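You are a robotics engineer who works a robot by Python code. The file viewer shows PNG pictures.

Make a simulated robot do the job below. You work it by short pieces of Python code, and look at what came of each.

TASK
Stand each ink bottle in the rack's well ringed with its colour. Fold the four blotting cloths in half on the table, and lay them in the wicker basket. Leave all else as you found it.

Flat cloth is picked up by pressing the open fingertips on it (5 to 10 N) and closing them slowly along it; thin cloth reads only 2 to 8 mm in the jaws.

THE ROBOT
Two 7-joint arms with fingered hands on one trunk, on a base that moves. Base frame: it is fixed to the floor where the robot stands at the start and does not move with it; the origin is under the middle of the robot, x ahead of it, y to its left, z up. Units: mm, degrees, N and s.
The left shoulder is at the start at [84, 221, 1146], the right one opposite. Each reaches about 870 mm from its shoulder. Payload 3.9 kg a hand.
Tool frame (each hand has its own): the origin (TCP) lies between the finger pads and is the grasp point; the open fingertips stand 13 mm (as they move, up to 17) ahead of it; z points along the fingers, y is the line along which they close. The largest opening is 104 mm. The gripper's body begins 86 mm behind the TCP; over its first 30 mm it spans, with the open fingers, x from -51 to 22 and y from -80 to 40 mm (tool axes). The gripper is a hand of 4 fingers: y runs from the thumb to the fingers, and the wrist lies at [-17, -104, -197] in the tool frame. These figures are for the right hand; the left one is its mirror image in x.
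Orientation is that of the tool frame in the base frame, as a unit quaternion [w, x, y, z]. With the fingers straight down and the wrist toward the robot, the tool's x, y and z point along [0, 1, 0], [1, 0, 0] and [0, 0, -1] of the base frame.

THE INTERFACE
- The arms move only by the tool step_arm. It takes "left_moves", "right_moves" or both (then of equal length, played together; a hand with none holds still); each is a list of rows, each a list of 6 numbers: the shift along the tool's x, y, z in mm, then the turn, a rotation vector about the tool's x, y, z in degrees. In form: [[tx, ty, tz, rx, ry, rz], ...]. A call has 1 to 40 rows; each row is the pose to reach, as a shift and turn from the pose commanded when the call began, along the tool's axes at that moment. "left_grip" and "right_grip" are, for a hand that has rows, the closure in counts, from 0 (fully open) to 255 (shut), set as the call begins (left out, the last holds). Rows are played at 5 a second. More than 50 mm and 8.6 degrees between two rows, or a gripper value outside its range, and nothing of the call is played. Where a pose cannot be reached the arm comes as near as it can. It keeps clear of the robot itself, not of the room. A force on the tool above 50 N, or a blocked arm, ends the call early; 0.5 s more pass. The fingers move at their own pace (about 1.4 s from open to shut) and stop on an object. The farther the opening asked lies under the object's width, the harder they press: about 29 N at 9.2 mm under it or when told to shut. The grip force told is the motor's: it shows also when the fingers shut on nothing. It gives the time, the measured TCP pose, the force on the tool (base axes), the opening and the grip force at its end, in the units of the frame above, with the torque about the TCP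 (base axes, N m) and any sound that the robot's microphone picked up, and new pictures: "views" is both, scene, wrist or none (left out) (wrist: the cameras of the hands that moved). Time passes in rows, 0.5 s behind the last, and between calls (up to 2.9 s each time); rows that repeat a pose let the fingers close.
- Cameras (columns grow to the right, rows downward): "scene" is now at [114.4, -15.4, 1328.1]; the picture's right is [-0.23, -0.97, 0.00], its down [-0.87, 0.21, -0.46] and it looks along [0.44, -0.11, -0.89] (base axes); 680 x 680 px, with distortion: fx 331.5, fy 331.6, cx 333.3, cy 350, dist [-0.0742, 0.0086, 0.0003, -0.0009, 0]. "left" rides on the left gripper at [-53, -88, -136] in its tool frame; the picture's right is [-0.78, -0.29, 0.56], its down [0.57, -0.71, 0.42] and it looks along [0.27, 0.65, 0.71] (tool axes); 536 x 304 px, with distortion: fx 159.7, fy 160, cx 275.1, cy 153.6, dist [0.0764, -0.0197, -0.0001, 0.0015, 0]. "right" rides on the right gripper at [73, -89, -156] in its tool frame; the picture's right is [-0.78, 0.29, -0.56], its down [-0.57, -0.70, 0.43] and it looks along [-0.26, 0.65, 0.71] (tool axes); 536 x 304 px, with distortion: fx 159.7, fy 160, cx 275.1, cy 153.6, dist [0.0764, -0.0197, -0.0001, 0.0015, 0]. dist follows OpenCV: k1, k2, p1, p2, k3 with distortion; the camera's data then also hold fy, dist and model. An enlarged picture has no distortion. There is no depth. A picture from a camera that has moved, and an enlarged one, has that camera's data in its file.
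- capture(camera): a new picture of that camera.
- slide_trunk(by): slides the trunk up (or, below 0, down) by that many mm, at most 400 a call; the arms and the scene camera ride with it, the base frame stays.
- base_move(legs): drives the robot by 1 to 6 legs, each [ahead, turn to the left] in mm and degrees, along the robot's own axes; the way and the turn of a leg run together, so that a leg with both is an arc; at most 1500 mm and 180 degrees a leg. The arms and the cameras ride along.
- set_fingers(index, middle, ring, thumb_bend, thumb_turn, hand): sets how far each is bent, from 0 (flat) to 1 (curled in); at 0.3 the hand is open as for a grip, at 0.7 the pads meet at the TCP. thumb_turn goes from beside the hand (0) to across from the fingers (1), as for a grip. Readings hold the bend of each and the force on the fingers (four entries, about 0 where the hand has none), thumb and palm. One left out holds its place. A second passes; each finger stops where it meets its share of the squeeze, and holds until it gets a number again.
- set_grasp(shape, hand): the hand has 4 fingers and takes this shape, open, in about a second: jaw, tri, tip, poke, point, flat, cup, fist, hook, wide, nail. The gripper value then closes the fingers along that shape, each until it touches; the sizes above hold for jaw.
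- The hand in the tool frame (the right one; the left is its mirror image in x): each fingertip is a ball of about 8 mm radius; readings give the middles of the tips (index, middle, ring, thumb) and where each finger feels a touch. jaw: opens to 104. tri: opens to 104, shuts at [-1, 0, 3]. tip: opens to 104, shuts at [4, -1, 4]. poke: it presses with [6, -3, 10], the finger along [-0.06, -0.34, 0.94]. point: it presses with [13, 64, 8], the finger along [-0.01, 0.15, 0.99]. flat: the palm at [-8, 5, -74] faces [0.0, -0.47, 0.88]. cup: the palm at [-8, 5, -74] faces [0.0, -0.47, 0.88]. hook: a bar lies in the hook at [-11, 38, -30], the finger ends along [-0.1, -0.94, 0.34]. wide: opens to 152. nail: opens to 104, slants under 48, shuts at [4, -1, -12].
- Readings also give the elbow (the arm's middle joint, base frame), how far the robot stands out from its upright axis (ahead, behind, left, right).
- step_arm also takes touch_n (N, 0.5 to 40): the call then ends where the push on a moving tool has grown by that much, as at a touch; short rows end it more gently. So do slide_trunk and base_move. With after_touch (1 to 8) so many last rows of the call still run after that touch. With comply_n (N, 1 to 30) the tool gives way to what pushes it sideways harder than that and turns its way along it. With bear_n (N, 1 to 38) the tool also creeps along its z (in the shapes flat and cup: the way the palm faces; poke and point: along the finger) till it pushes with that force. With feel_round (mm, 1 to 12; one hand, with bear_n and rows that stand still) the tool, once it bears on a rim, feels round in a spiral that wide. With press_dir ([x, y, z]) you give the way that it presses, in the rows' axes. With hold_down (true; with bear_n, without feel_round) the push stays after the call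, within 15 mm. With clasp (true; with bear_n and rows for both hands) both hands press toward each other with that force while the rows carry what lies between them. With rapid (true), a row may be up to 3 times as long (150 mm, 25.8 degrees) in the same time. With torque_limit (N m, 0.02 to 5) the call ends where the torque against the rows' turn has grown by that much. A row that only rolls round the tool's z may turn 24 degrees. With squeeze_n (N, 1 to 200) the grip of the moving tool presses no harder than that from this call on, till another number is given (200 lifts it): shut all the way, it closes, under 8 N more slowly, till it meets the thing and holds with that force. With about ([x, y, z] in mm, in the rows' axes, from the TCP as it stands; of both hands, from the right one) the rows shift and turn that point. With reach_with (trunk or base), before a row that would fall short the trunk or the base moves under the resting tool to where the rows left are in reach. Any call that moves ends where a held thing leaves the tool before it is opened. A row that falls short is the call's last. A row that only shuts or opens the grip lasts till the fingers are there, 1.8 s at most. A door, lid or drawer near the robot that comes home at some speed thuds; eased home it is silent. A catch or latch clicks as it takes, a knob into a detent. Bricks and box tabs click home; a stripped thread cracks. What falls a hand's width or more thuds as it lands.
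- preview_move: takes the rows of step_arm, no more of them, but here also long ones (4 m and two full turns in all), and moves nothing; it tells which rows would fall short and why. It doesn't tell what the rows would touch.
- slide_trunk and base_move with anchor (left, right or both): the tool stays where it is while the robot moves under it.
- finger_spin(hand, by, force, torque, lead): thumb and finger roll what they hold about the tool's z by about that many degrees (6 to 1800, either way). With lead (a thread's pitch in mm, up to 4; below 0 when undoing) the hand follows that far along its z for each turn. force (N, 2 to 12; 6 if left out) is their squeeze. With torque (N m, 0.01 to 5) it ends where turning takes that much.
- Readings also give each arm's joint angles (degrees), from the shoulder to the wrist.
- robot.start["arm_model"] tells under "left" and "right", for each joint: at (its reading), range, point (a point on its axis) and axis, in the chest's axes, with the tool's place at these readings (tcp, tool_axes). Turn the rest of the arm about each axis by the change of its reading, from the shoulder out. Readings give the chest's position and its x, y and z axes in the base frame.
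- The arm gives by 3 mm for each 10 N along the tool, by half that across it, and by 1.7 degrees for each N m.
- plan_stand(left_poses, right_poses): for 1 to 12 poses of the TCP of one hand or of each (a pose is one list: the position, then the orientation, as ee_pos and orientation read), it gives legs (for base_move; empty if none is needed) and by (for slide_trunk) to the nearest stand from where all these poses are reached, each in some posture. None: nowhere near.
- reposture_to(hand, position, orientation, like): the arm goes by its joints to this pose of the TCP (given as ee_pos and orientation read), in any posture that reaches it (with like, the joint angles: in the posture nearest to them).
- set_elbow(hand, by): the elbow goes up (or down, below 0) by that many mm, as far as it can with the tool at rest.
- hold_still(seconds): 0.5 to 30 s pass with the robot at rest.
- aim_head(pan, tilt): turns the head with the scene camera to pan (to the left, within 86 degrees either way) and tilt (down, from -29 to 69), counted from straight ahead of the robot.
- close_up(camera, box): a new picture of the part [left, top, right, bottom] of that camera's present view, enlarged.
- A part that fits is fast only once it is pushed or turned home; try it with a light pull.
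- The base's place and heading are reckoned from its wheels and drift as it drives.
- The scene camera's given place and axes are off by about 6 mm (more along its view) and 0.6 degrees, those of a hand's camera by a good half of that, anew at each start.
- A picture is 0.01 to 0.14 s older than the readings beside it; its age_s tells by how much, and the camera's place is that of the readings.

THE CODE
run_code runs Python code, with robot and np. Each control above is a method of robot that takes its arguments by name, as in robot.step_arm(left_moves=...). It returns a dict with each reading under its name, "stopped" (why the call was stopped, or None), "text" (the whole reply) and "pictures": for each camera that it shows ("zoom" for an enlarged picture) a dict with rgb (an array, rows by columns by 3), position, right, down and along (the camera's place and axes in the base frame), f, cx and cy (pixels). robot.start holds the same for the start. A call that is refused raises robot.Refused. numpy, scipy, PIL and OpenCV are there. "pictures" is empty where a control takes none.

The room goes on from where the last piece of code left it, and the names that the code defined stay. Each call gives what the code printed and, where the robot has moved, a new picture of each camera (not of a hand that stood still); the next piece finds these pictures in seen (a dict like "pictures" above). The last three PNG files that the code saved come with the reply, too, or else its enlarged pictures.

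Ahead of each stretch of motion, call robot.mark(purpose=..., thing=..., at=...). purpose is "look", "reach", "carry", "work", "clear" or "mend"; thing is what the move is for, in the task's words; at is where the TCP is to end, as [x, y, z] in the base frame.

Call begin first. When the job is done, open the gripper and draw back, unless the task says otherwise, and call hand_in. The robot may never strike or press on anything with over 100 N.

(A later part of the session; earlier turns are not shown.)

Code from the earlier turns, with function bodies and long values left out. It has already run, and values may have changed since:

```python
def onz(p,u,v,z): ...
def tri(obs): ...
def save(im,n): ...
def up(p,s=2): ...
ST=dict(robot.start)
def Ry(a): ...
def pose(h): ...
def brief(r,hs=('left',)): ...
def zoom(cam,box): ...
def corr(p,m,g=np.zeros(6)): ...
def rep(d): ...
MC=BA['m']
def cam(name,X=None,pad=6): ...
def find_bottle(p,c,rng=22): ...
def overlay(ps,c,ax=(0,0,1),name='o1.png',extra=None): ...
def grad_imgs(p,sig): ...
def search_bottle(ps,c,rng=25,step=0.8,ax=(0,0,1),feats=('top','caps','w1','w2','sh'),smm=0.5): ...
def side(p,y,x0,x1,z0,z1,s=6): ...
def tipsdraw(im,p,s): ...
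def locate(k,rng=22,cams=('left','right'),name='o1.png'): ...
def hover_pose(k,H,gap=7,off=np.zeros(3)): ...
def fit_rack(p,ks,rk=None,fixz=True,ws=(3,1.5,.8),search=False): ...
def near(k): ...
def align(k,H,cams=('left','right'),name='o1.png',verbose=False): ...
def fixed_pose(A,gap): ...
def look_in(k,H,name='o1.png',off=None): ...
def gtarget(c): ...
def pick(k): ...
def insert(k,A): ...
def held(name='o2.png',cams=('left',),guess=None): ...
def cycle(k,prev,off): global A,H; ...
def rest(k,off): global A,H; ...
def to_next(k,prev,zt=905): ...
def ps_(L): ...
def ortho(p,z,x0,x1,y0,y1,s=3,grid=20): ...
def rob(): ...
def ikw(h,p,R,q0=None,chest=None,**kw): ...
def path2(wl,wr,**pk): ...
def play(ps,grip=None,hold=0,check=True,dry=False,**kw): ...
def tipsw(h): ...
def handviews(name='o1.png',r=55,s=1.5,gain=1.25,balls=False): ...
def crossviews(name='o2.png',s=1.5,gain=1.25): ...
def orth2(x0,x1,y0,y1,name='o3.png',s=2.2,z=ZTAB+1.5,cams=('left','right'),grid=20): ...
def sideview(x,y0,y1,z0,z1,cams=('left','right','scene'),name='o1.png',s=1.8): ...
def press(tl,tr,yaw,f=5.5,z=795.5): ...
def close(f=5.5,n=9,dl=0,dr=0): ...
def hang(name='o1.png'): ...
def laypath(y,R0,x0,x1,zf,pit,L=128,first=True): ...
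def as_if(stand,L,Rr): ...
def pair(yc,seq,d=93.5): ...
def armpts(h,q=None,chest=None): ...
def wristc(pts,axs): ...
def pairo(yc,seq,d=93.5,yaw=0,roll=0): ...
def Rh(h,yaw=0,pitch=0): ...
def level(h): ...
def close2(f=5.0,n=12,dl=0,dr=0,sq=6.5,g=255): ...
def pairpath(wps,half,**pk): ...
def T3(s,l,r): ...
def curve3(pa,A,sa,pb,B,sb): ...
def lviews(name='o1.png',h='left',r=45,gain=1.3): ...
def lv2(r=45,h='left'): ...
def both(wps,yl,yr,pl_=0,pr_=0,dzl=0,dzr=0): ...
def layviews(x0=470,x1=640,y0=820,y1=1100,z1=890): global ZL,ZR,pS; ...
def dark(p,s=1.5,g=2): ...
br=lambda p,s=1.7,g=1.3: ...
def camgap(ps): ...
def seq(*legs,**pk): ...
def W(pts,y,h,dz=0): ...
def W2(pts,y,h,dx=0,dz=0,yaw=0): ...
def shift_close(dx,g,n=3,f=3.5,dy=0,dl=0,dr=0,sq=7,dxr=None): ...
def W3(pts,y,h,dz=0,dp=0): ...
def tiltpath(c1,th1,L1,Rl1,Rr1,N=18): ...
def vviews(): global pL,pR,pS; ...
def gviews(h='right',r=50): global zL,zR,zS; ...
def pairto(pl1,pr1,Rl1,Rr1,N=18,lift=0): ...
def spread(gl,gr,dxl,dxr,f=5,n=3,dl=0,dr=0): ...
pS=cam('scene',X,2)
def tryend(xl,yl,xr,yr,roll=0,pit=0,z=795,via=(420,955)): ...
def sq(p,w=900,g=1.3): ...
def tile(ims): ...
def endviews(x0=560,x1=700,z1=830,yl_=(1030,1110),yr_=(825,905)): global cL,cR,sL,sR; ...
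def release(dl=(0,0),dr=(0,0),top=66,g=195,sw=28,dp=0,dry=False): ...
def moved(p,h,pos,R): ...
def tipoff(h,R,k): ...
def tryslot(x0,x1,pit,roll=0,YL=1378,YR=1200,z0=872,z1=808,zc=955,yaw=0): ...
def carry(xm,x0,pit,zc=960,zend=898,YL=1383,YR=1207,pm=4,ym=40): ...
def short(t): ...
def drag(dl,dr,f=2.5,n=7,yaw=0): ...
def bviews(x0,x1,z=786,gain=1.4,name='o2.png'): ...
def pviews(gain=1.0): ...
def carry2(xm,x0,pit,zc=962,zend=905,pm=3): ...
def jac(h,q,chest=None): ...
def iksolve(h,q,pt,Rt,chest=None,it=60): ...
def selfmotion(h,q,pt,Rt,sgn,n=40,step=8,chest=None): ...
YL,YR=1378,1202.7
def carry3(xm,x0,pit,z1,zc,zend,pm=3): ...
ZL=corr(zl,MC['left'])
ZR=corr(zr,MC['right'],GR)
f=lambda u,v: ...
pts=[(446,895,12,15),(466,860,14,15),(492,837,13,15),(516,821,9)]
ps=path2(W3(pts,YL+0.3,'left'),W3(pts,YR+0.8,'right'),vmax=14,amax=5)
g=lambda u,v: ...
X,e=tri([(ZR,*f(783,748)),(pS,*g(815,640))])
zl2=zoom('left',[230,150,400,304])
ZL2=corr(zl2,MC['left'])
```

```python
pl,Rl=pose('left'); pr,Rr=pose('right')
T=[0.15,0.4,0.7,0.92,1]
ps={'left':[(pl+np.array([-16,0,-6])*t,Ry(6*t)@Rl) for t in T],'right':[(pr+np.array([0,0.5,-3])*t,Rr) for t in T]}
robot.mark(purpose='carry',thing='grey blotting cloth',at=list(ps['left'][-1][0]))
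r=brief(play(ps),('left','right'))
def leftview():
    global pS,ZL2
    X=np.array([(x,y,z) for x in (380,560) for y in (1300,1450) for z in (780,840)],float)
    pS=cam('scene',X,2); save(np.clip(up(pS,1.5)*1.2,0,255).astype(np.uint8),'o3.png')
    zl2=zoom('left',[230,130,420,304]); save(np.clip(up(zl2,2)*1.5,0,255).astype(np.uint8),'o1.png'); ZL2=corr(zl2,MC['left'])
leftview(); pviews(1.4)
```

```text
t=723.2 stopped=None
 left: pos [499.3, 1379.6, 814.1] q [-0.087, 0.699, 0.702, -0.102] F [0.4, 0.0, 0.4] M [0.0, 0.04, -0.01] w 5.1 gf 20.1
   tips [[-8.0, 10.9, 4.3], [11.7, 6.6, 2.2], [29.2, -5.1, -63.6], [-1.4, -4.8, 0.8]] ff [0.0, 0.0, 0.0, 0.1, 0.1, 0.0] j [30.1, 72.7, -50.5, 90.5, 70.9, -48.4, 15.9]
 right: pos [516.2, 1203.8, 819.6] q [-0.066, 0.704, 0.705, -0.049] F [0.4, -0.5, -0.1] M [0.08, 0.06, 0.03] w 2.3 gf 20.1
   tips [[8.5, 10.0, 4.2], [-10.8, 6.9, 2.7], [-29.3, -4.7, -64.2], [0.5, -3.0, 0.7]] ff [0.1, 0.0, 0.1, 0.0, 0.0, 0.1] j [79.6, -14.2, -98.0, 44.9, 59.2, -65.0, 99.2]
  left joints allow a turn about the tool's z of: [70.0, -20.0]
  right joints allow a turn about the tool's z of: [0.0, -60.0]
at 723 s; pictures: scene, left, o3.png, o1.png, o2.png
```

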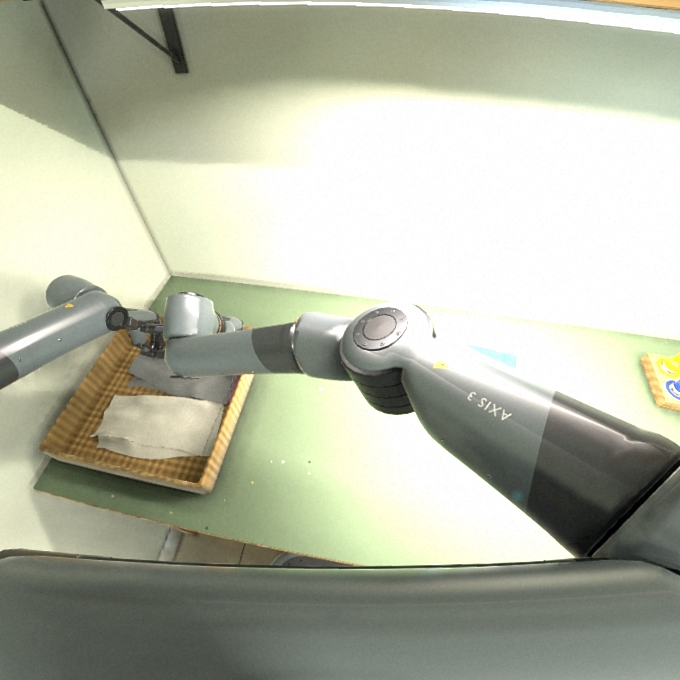

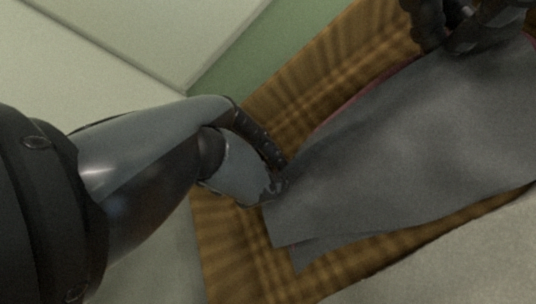

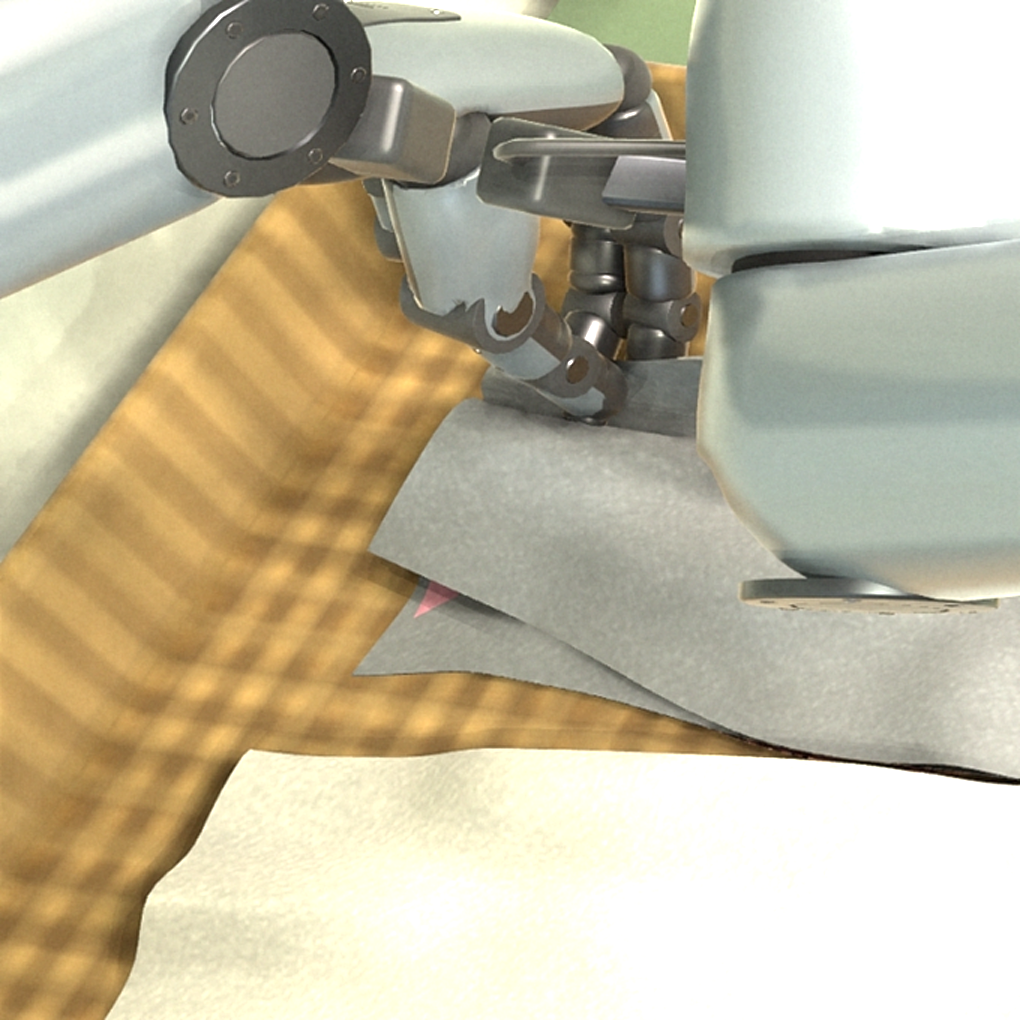

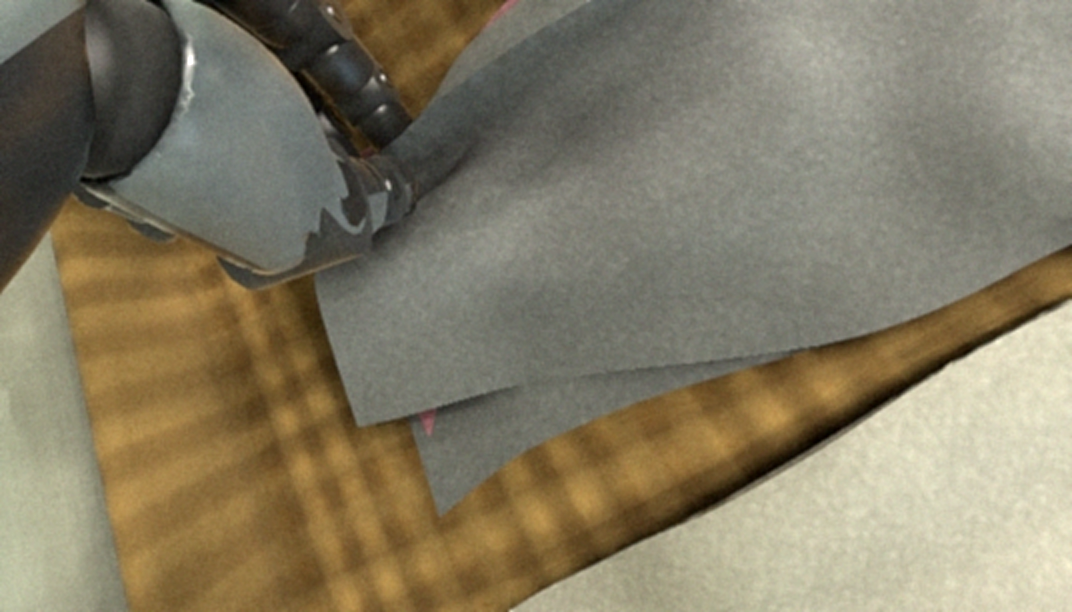

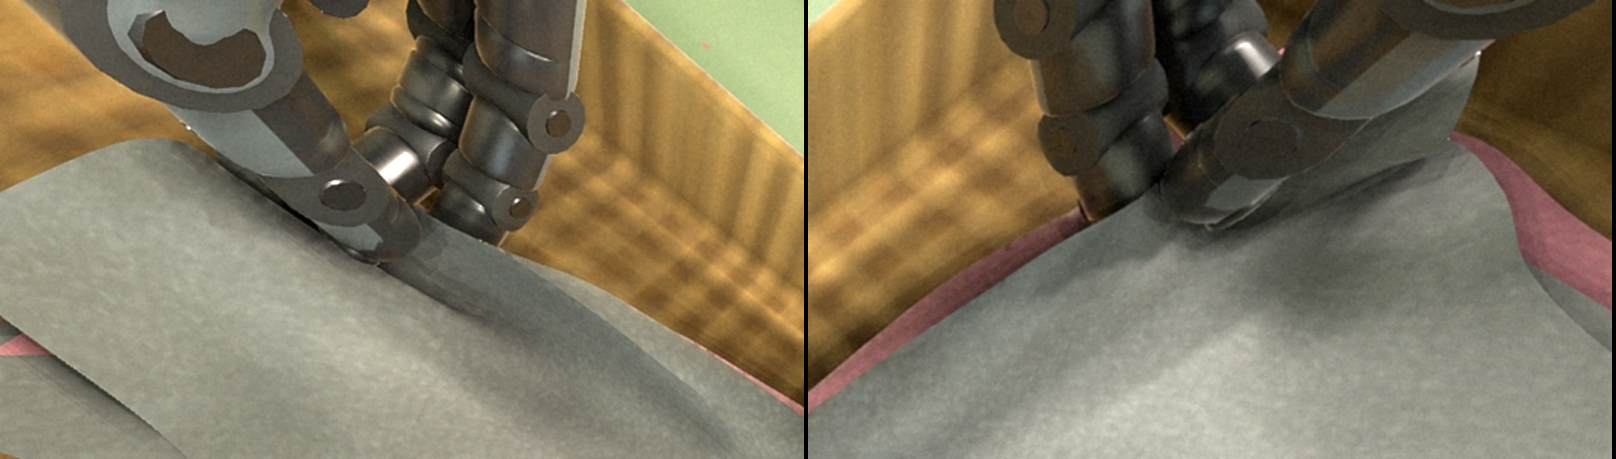

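```python
pl,Rl=pose('left')
T=[0.12,0.35,0.62,0.85,1]
ps={'left':[(pl+np.array([26,1,1])*t,Ry(2*t)@Rl) for t in T]}
robot.mark(purpose='carry',thing='grey blotting cloth',at=list(ps['left'][-1][0]))
r=brief(play(ps),('left','right'))
leftview(); pviews(1.4)
for sw,dp in ((22,-8),(18,-8),(22,-12)): print(sw,dp,short(release(sw=sw,dp=dp,dry=True)))
```

```text
t=724.5 stopped=None
 left: pos [525.5, 1379.9, 815.2] q [-0.098, 0.698, 0.701, -0.111] F [-0.4, -0.2, 0.3] M [0.04, -0.04, 0.01] w 5.1 gf 19.6
   tips [[-8.0, 10.9, 4.3], [11.7, 6.6, 2.2], [29.2, -5.1, -63.6], [-1.4, -4.8, 0.8]] ff [0.0, 0.0, 0.0, 0.0, 0.1, 0.0] j [35.2, 67.3, -51.4, 83.0, 72.1, -52.5, 12.8]
 right: pos [516.4, 1203.8, 819.6] q [-0.066, 0.704, 0.705, -0.049] F [0.5, -0.6, -0.3] M [0.09, 0.06, 0.04] w 2.3 gf 20.6
   tips [[8.5, 10.0, 4.2], [-10.8, 6.9, 2.7], [-29.3, -4.7, -64.2], [0.5, -3.0, 0.7]] ff [0.0, 0.0, 0.0, 0.1, 0.1, 0.0] j [79.6, -14.2, -98.0, 44.9, 59.2, -65.0, 99.2]
  left joints allow a turn about the tool's z of: [50.0, -20.0]
22 -8 right hand would fall short: row 3, 4 (row 3: the arm would meet the robot's body; short by 8.0 mm and 3.0 degrees; another posture of the a
18 -8 right hand would fall short: row 3, 4 (row 3: the arm would meet the robot's body; short by 8.0 mm and 3.0 degrees; another posture of the a
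22 -12 right hand would fall short: row 4 (row 4: the arm would meet the robot's body; short by 6.0 mm and 3.0 degrees; another posture of the arm
at 725 s; pictures: scene, left, o3.png, o1.png, o2.png
```

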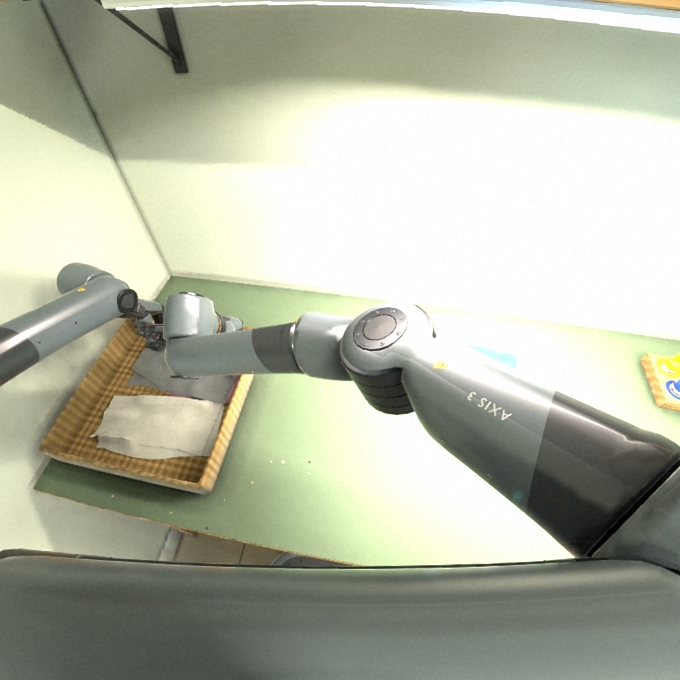

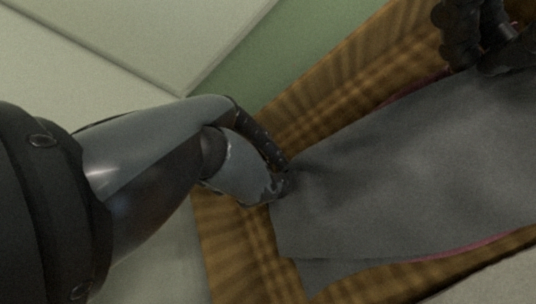

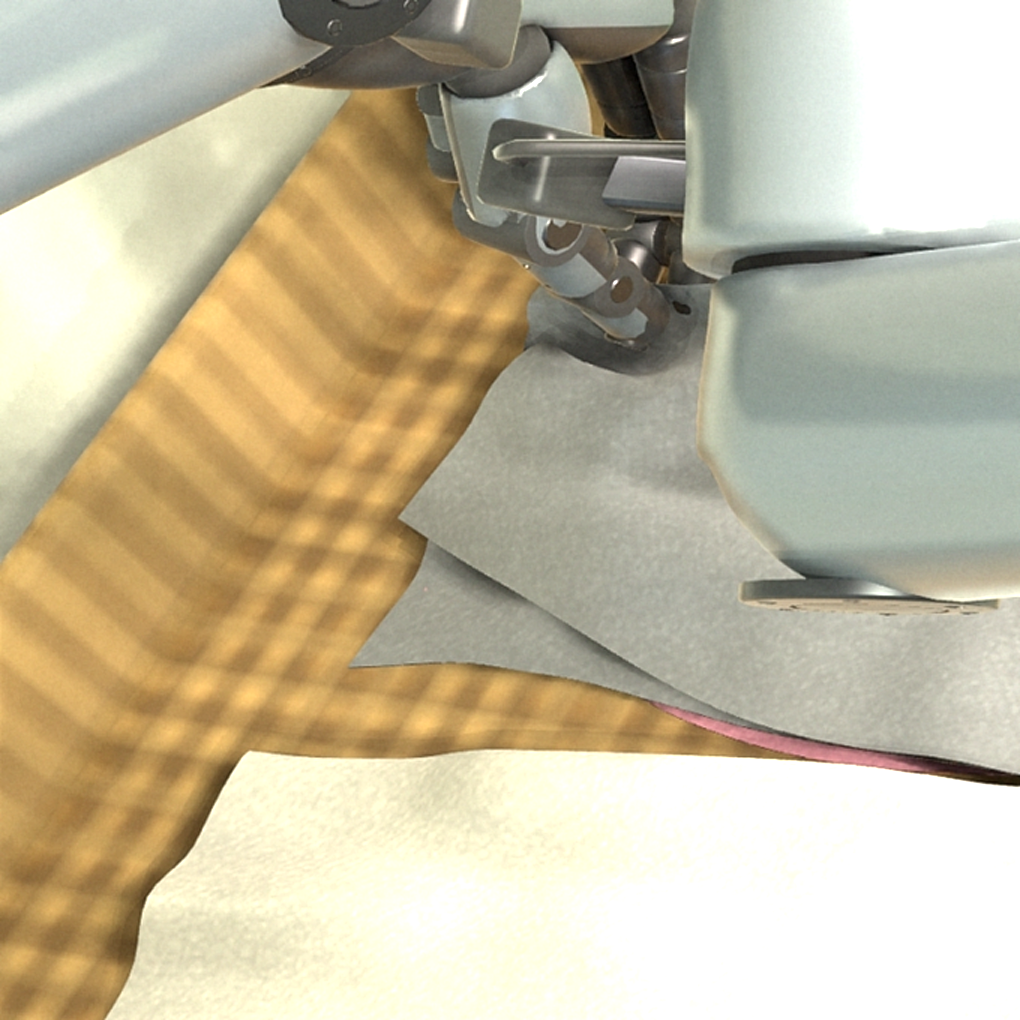

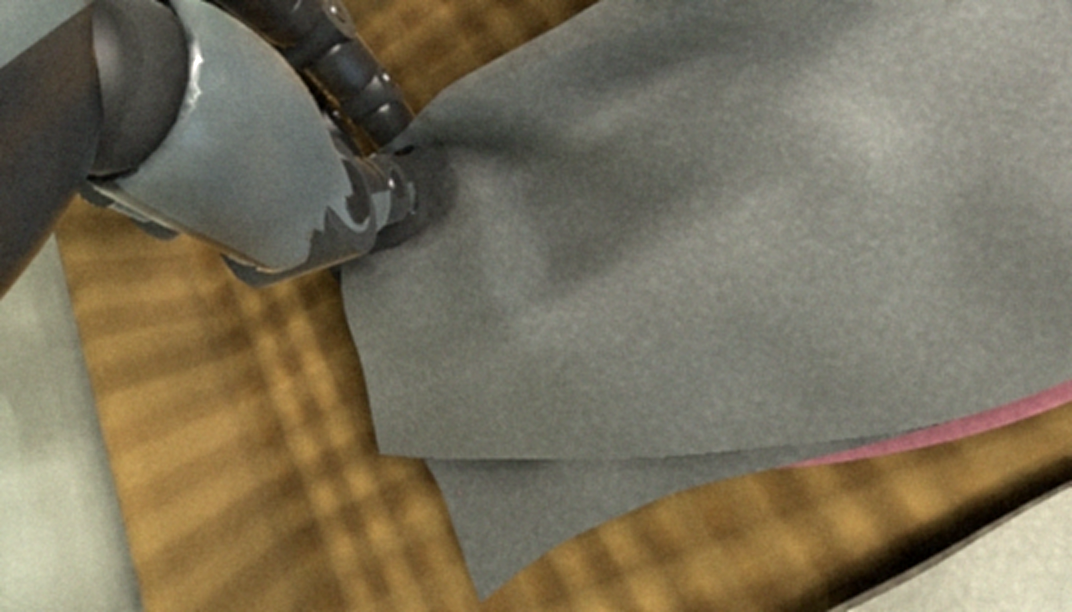

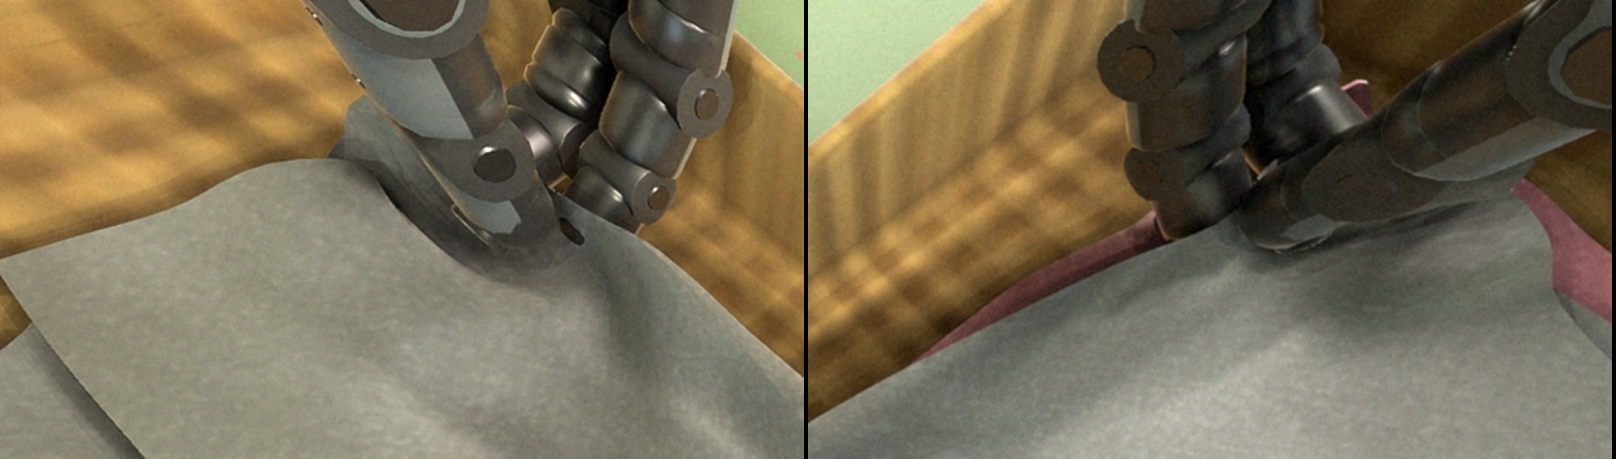

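```python
wl=[((497,1378,841),Rh('left',0,14),15),((470,1377,869),Rh('left',0,12),15),((452,1376,894),Rh('left',0,10))]
wr=[((495,1203.8,837),Rh('right',0,11),10),((477,1203.8,853),Rh('right',0,12),10),((467,1203.8,863),Rh('right',0,12))]
ps=path2(wl,wr,vmax=18,amax=6)
print(len(ps['left']),camgap(ps),[round(float(np.linalg.norm(a[0]-b[0])),1) for a,b in zip(ps['left'],ps['right'])])
robot.mark(purpose='mend',thing='grey blotting cloth',at=[452,1376,894])
r=brief(play(ps),('left','right'))
layviews(350,560,1140,1440,900)
```

```text
9 55 [176.2, 175.6, 174.8, 174.4, 174.2, 174.4, 175.0, 175.4, 175.6]
t=726.8 stopped=None
 left: pos [452.7, 1376.1, 894.5] q [-0.058, 0.703, 0.705, -0.075] F [0.4, 0.0, 0.0] M [0.0, 0.06, -0.01] w 4.5 gf 20.3
   tips [[-8.0, 12.1, 3.9], [11.5, 8.0, 2.7], [29.2, -5.1, -63.6], [-0.6, -3.9, 0.6]] ff [0.0, 0.0, 0.0, 0.0, 0.0, 0.0] j [20.2, 92.7, -42.3, 110.6, 76.2, -42.0, 22.0]
 right: pos [466.9, 1204.1, 863.1] q [-0.086, 0.705, 0.701, -0.065] F [0.5, -0.4, -0.1] M [0.08, 0.07, 0.02] w 2.3 gf 20.5
   tips [[8.5, 10.0, 4.2], [-10.8, 6.9, 2.7], [-29.3, -4.7, -64.2], [0.6, -2.0, 1.7]] ff [0.1, 0.0, 0.1, 0.0, 0.0, 0.0] j [83.7, -6.4, -93.3, 64.5, 59.8, -73.6, 107.2]
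  left joints allow a turn about the tool's z of: [180.0, -40.0]
  right joints allow a turn about the tool's z of: [10.0, -70.0]
at 727 s; pictures: scene, right, left, o3.png, o1.png, o2.png
```

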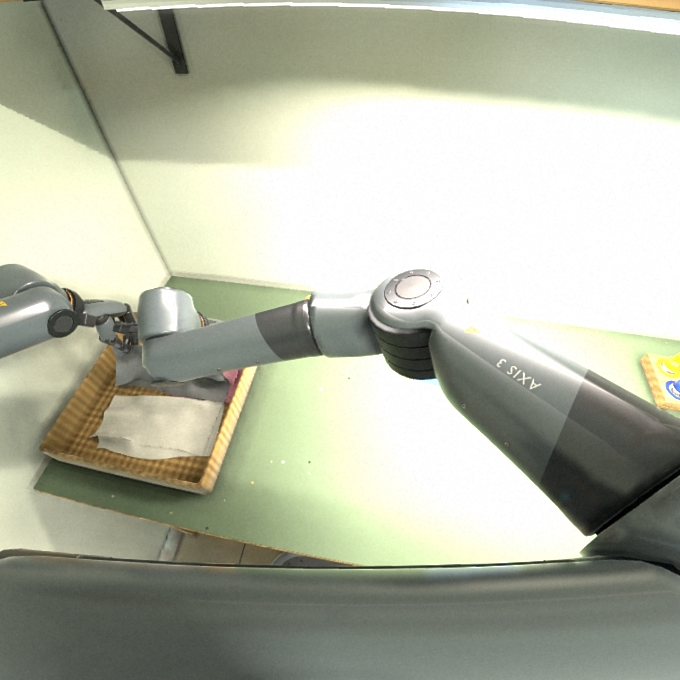

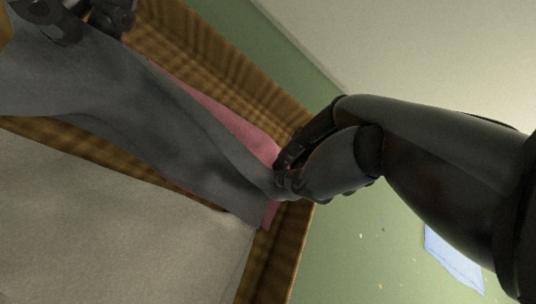

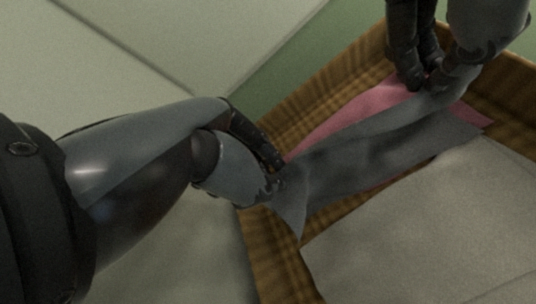

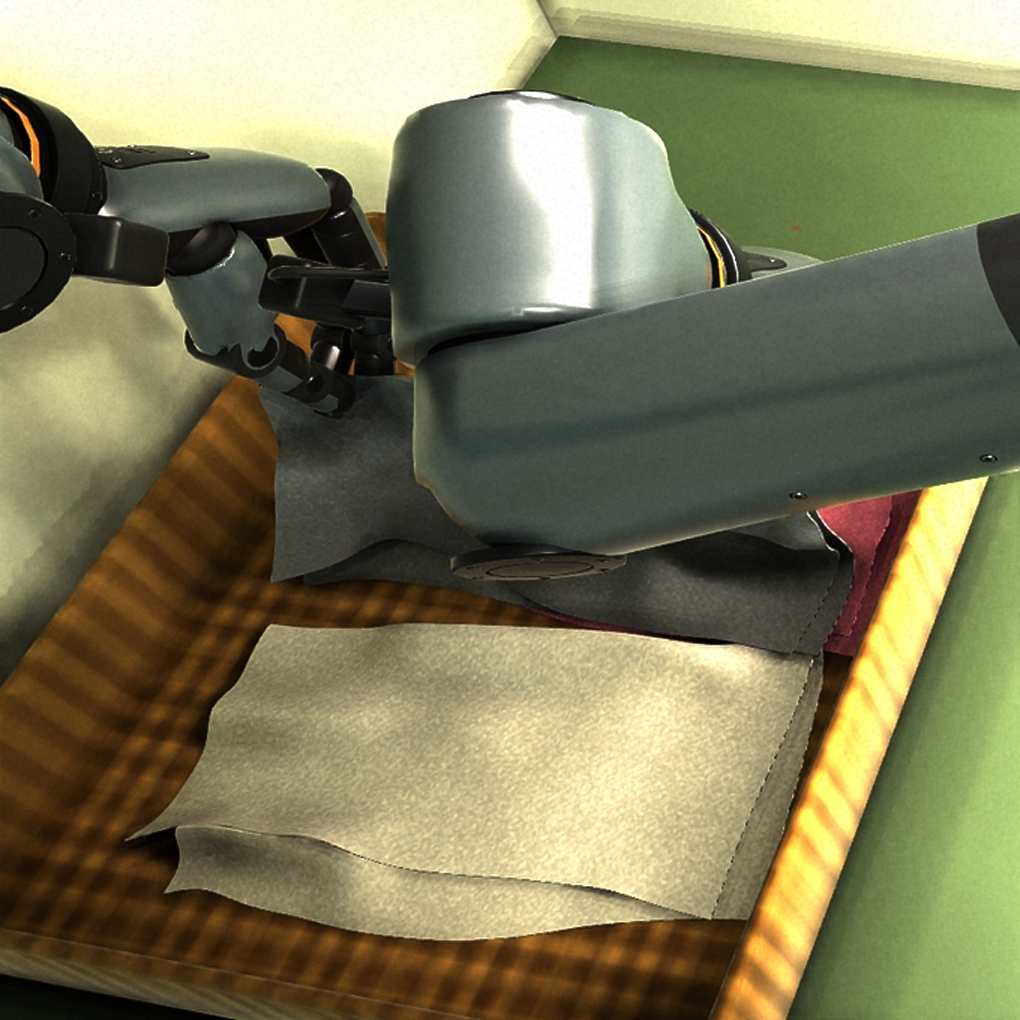

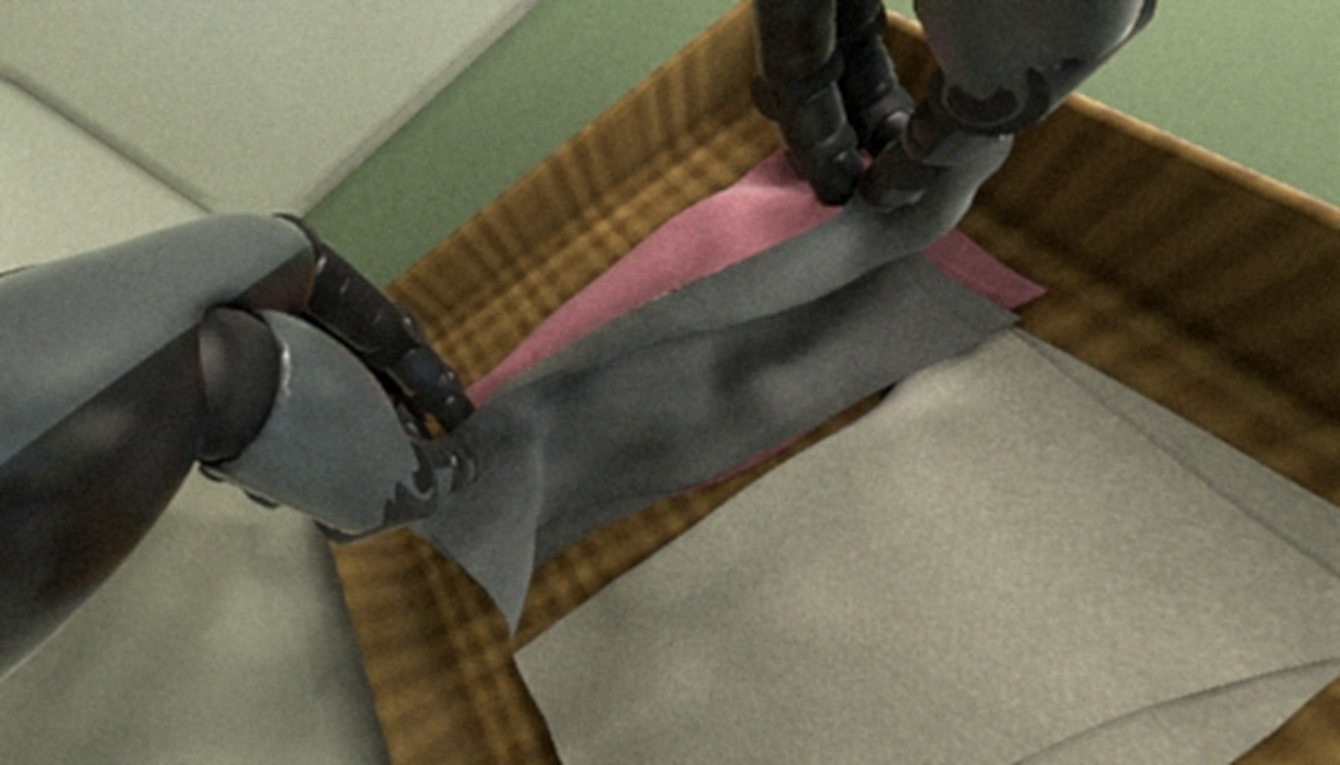

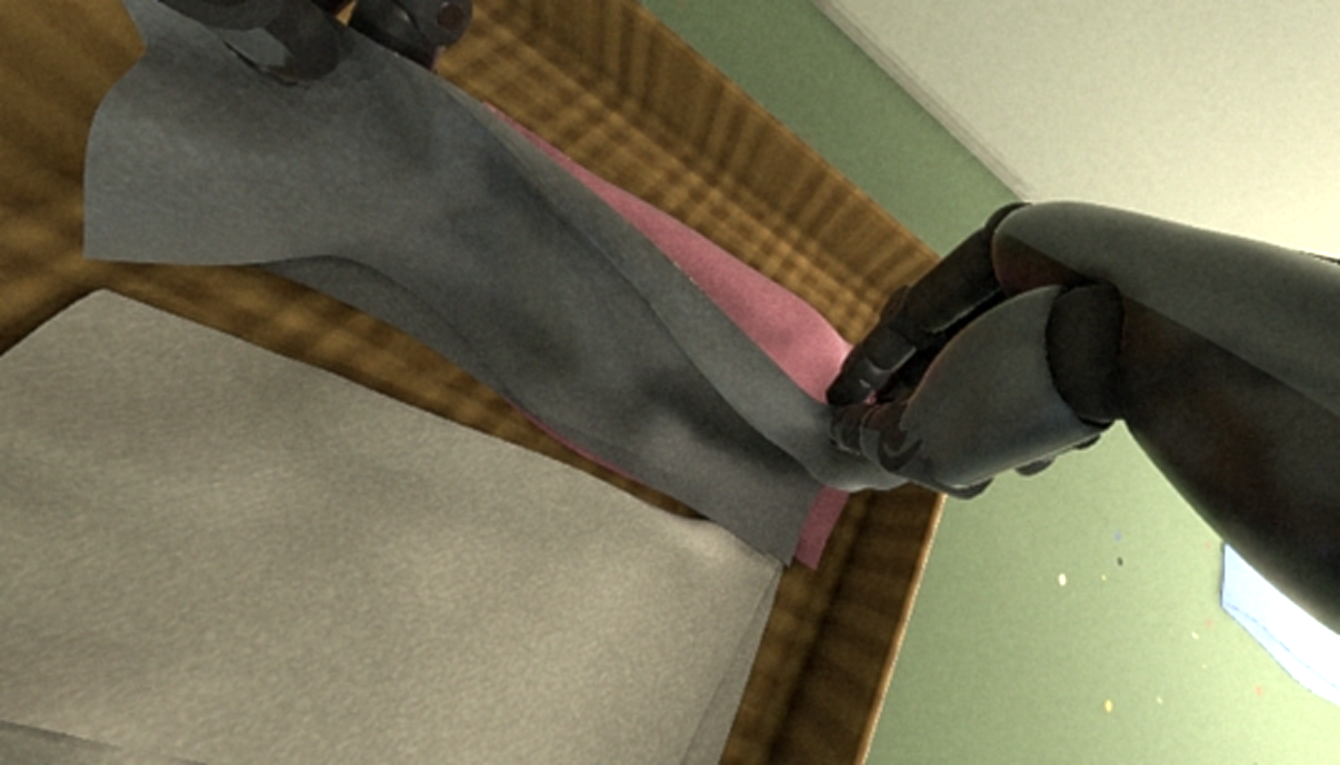

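```python
X,e=tri([(ZL,*f(513,636)),(ZR,*f(85,258)),(pS,*g(273,581))]); print('TL',X.round(1),e)
print('BL',onz(pS,*g(303,582),786).round(1))
print('hem top mid',tri([(ZR,*f(330,257)),(pS,*g(400,540))]))
```

```text
TL [ 398.  1410.4  823.3] [1.4, 1.6, 0.7]
BL [ 416.1 1429.9  786. ]
hem top mid (array([ 434.39, 1385.22,  805.05]), [2.4, 2.4])
at 727 s; pictures: none, as the robot has not moved
```

```python
wl=[((469,1378,872),Rh('left',0,12),12),((482,1379,847),Rh('left',0,14),12),((496,1379.5,819),Rh('left',0,16))]
wr=[((478,1204.3,850),Rh('right',0,12),8),((495,1204.8,834),Rh('right',0,11),10),((513,1205,819),Rh('right',0,7))]
ps=path2(wl,wr,vmax=14,amax=5)
print(len(ps['left']),camgap(ps),[round(float(np.linalg.norm(a[0]-b[0])),1) for a,b in zip(ps['left'],ps['right'])])
robot.mark(purpose='mend',thing='grey blotting cloth',at=[496,1379,819])
r=brief(play(ps),('left','right'))
leftview(); pviews(1.4)
```

```text
9 56 [175.4, 175.4, 175.4, 175.4, 175.3, 175.3, 175.2, 175.3, 175.3]
t=729.3 stopped=None
 left: pos [496.5, 1380.0, 819.4] q [-0.092, 0.699, 0.701, -0.107] F [0.1, 0.0, 0.6] M [0.03, 0.02, 0.0] w 4.3 gf 20.3
   tips [[-8.0, 12.1, 3.9], [10.4, 7.3, 2.8], [29.2, -5.1, -63.6], [-0.6, -3.9, 0.6]] ff [0.0, 0.0, 0.1, 0.1, 0.0, 0.0] j [29.3, 72.8, -48.8, 91.0, 71.2, -50.2, 15.3]
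 right: pos [513.0, 1204.8, 818.9] q [-0.058, 0.705, 0.705, -0.036] F [0.3, -0.5, -0.3] M [0.09, 0.04, 0.03] w 2.3 gf 19.6
   tips [[8.5, 10.0, 4.2], [-10.8, 6.9, 2.7], [-29.3, -4.7, -64.2], [1.0, -3.3, 0.5]] ff [0.1, 0.0, 0.0, 0.1, 0.0, 0.0] j [79.4, -13.6, -98.9, 47.2, 56.6, -65.3, 102.4]
  left joints allow a turn about the tool's z of: [70.0, -20.0]
  right joints allow a turn about the tool's z of: [0.0, -60.0]
at 729 s; pictures: scene, right, left, o3.png, o1.png, o2.png
```

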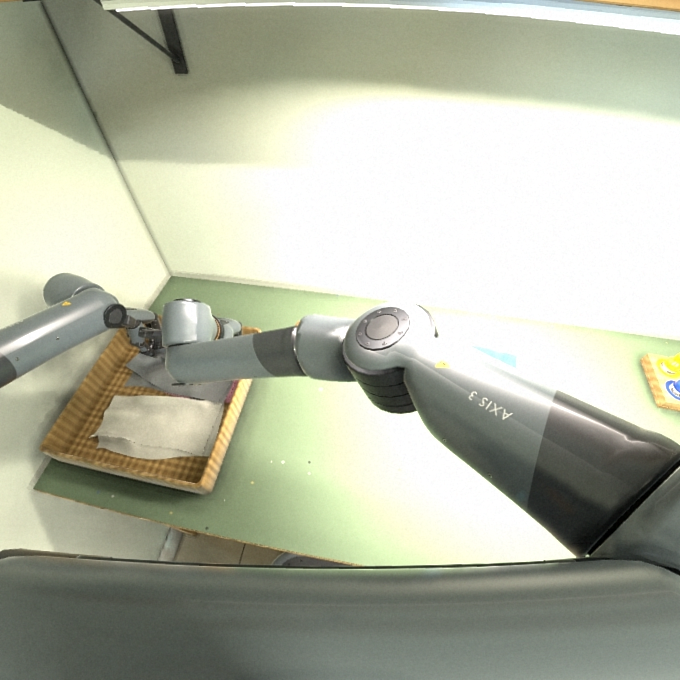

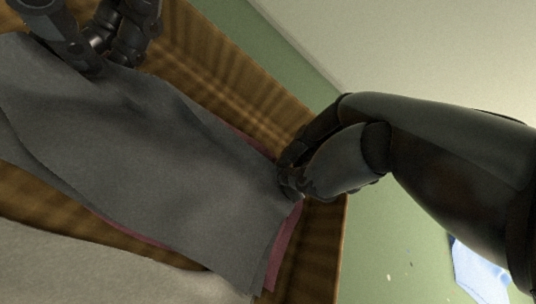

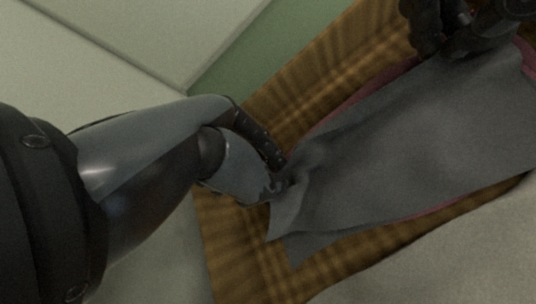

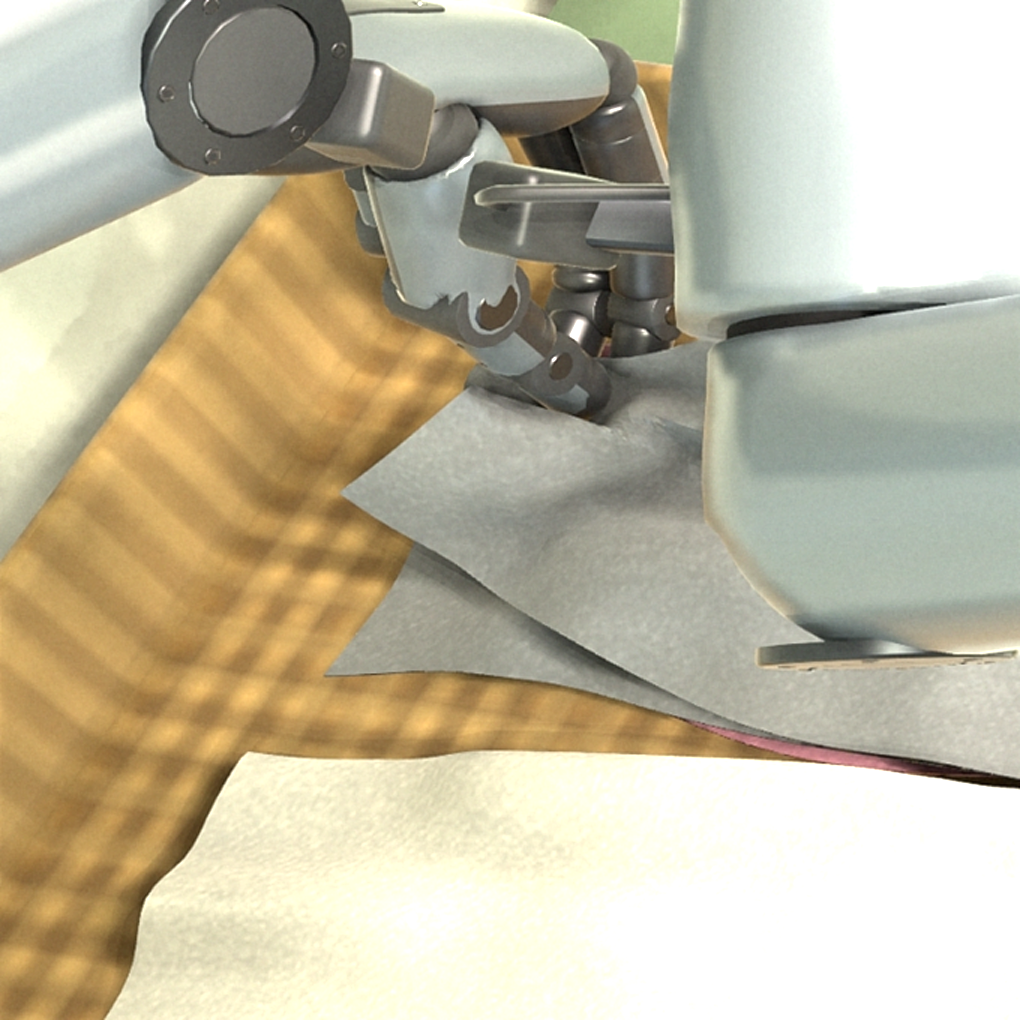

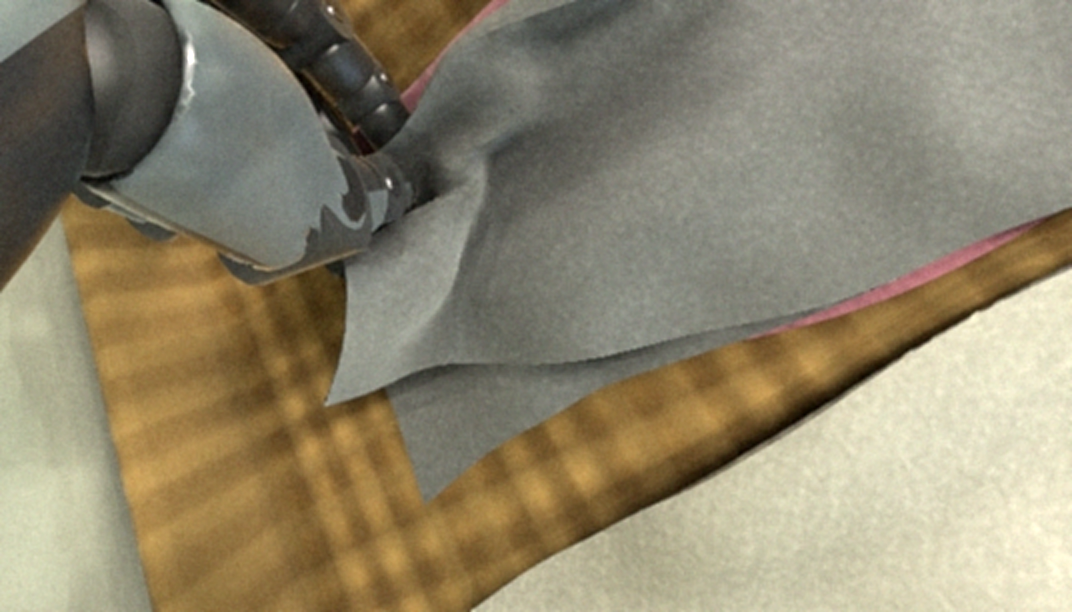

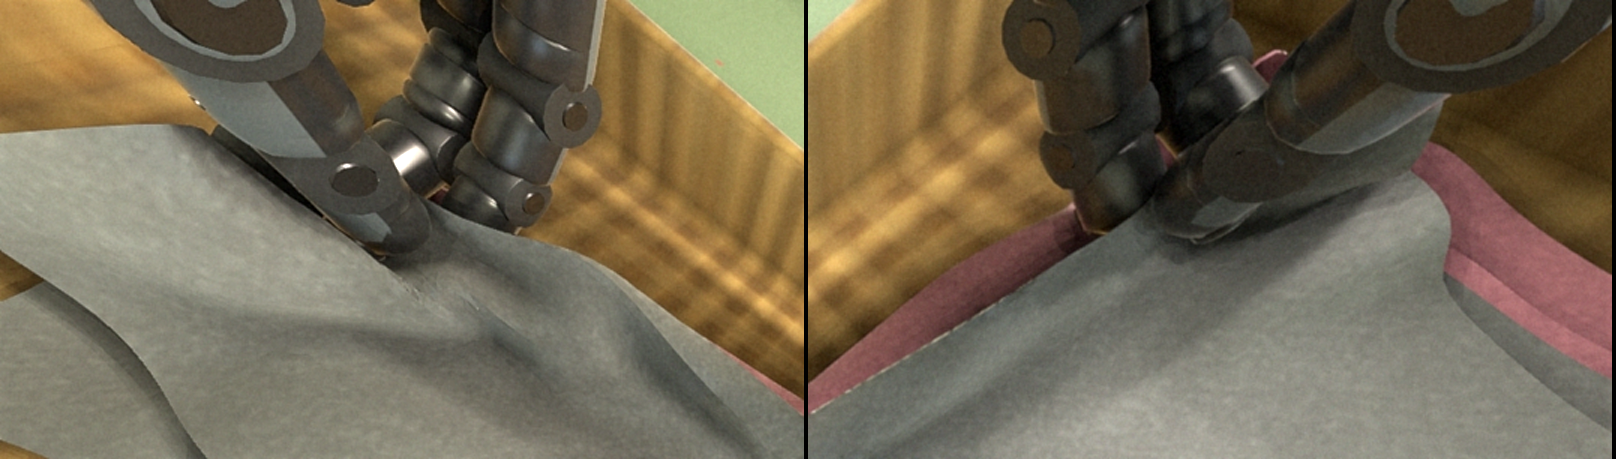

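```python
h2=lambda u,v:((u+.5)/2-.5,(v+.5)/2-.5)
for nm,a,b in (('TL',(327,405),(342,492)),('BL',(428,501),(325,676)),('hump',(345,262),(468,388))):
    X,e=tri([(ZL2,*h2(*a)),(pS,*g(*b))]); print(nm,X.round(1),e)
X=np.array([(x,y,z) for x in (440,530) for y in (1370,1440) for z in (785,840)],float)
p=cam('scene',X,1); save(np.clip(up(p,1.5)*1.0,0,255).astype(np.uint8),'o3.png')
zr=zoom('right',[0,0,150,150]); save(np.clip(up(zr,1.8)*1.4,0,255).astype(np.uint8),'o2.png')
```

```text
TL [ 452.3 1419.5  822.8] [0.1, 0.1]
BL [ 417.3 1423.3  786.8] [0.7, 0.7]
hump [ 477.6 1389.   841.2] [0.1, 0.1]
at 729 s; pictures: o3.png, o2.png
```

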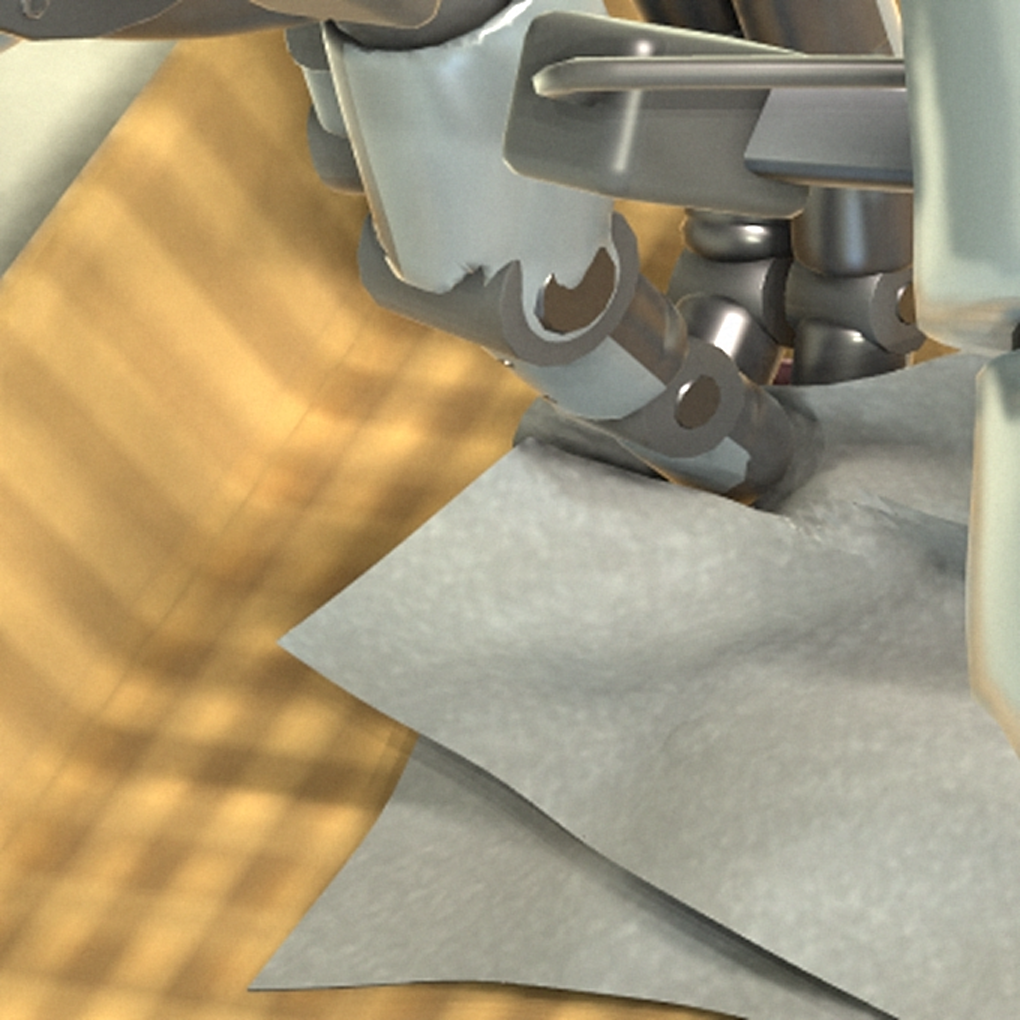

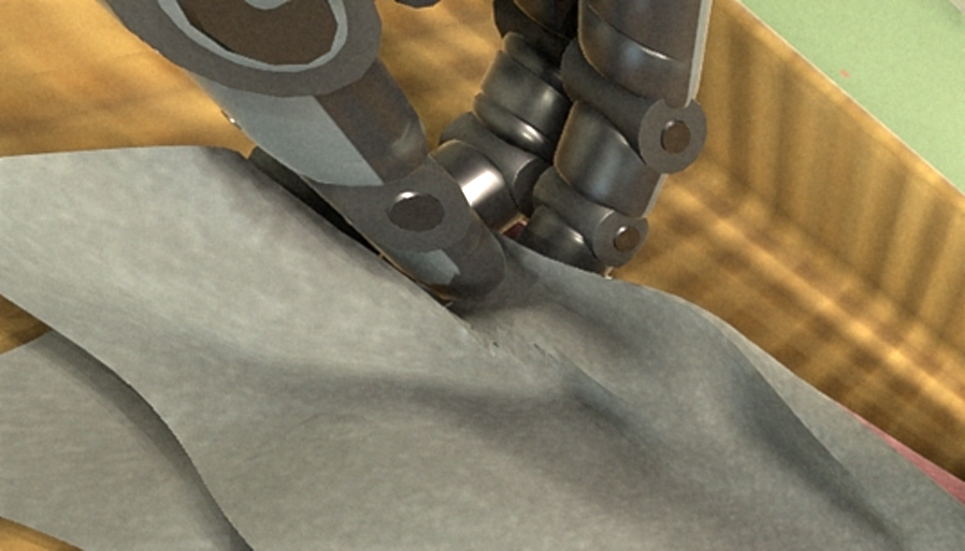

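```python
pl,Rl=pose('left'); pr,Rr=pose('right')
def rel_r(sw,dp,dy=0):
    rows=[(2,0),(6,0),(sw*.55,1),(sw*.8,4),(sw,10),(sw,20),(sw-4,34),(sw-10,48),(sw-14,56)]
    return [(pr+np.array([a,dy*min(1,i/4),b]),Ry(dp*min(1,(i+1)/3))@Rr) for i,(a,b) in enumerate(rows)]
L=[(pl+np.array([-8,3,-2])*t,Ry(-10*min(1,t*1.3))@Rl) for t in (0.05,0.2,0.4,0.6,0.8,0.92,1,1,1)]
for sw,dp,dy in ((20,-8,0),(20,-12,0),(20,-16,0),(16,-12,0),(20,-12,-6),(14,-8,0)):
    ps={'left':L,'right':rel_r(sw,dp,dy)}
    print(sw,dp,dy,camgap(ps),short(play(ps,dry=True)))
```

```text
20 -8 0 59 ok
20 -12 0 59 ok
20 -16 0 59 right hand would fall short: row 3, 4 (row 3: the arm would meet the robot's body; short by 5.0 mm and 5.0 degrees; another posture of the a
16 -12 0 59 ok
20 -12 -6 59 ok
14 -8 0 59 ok
at 729 s; pictures: scene
```

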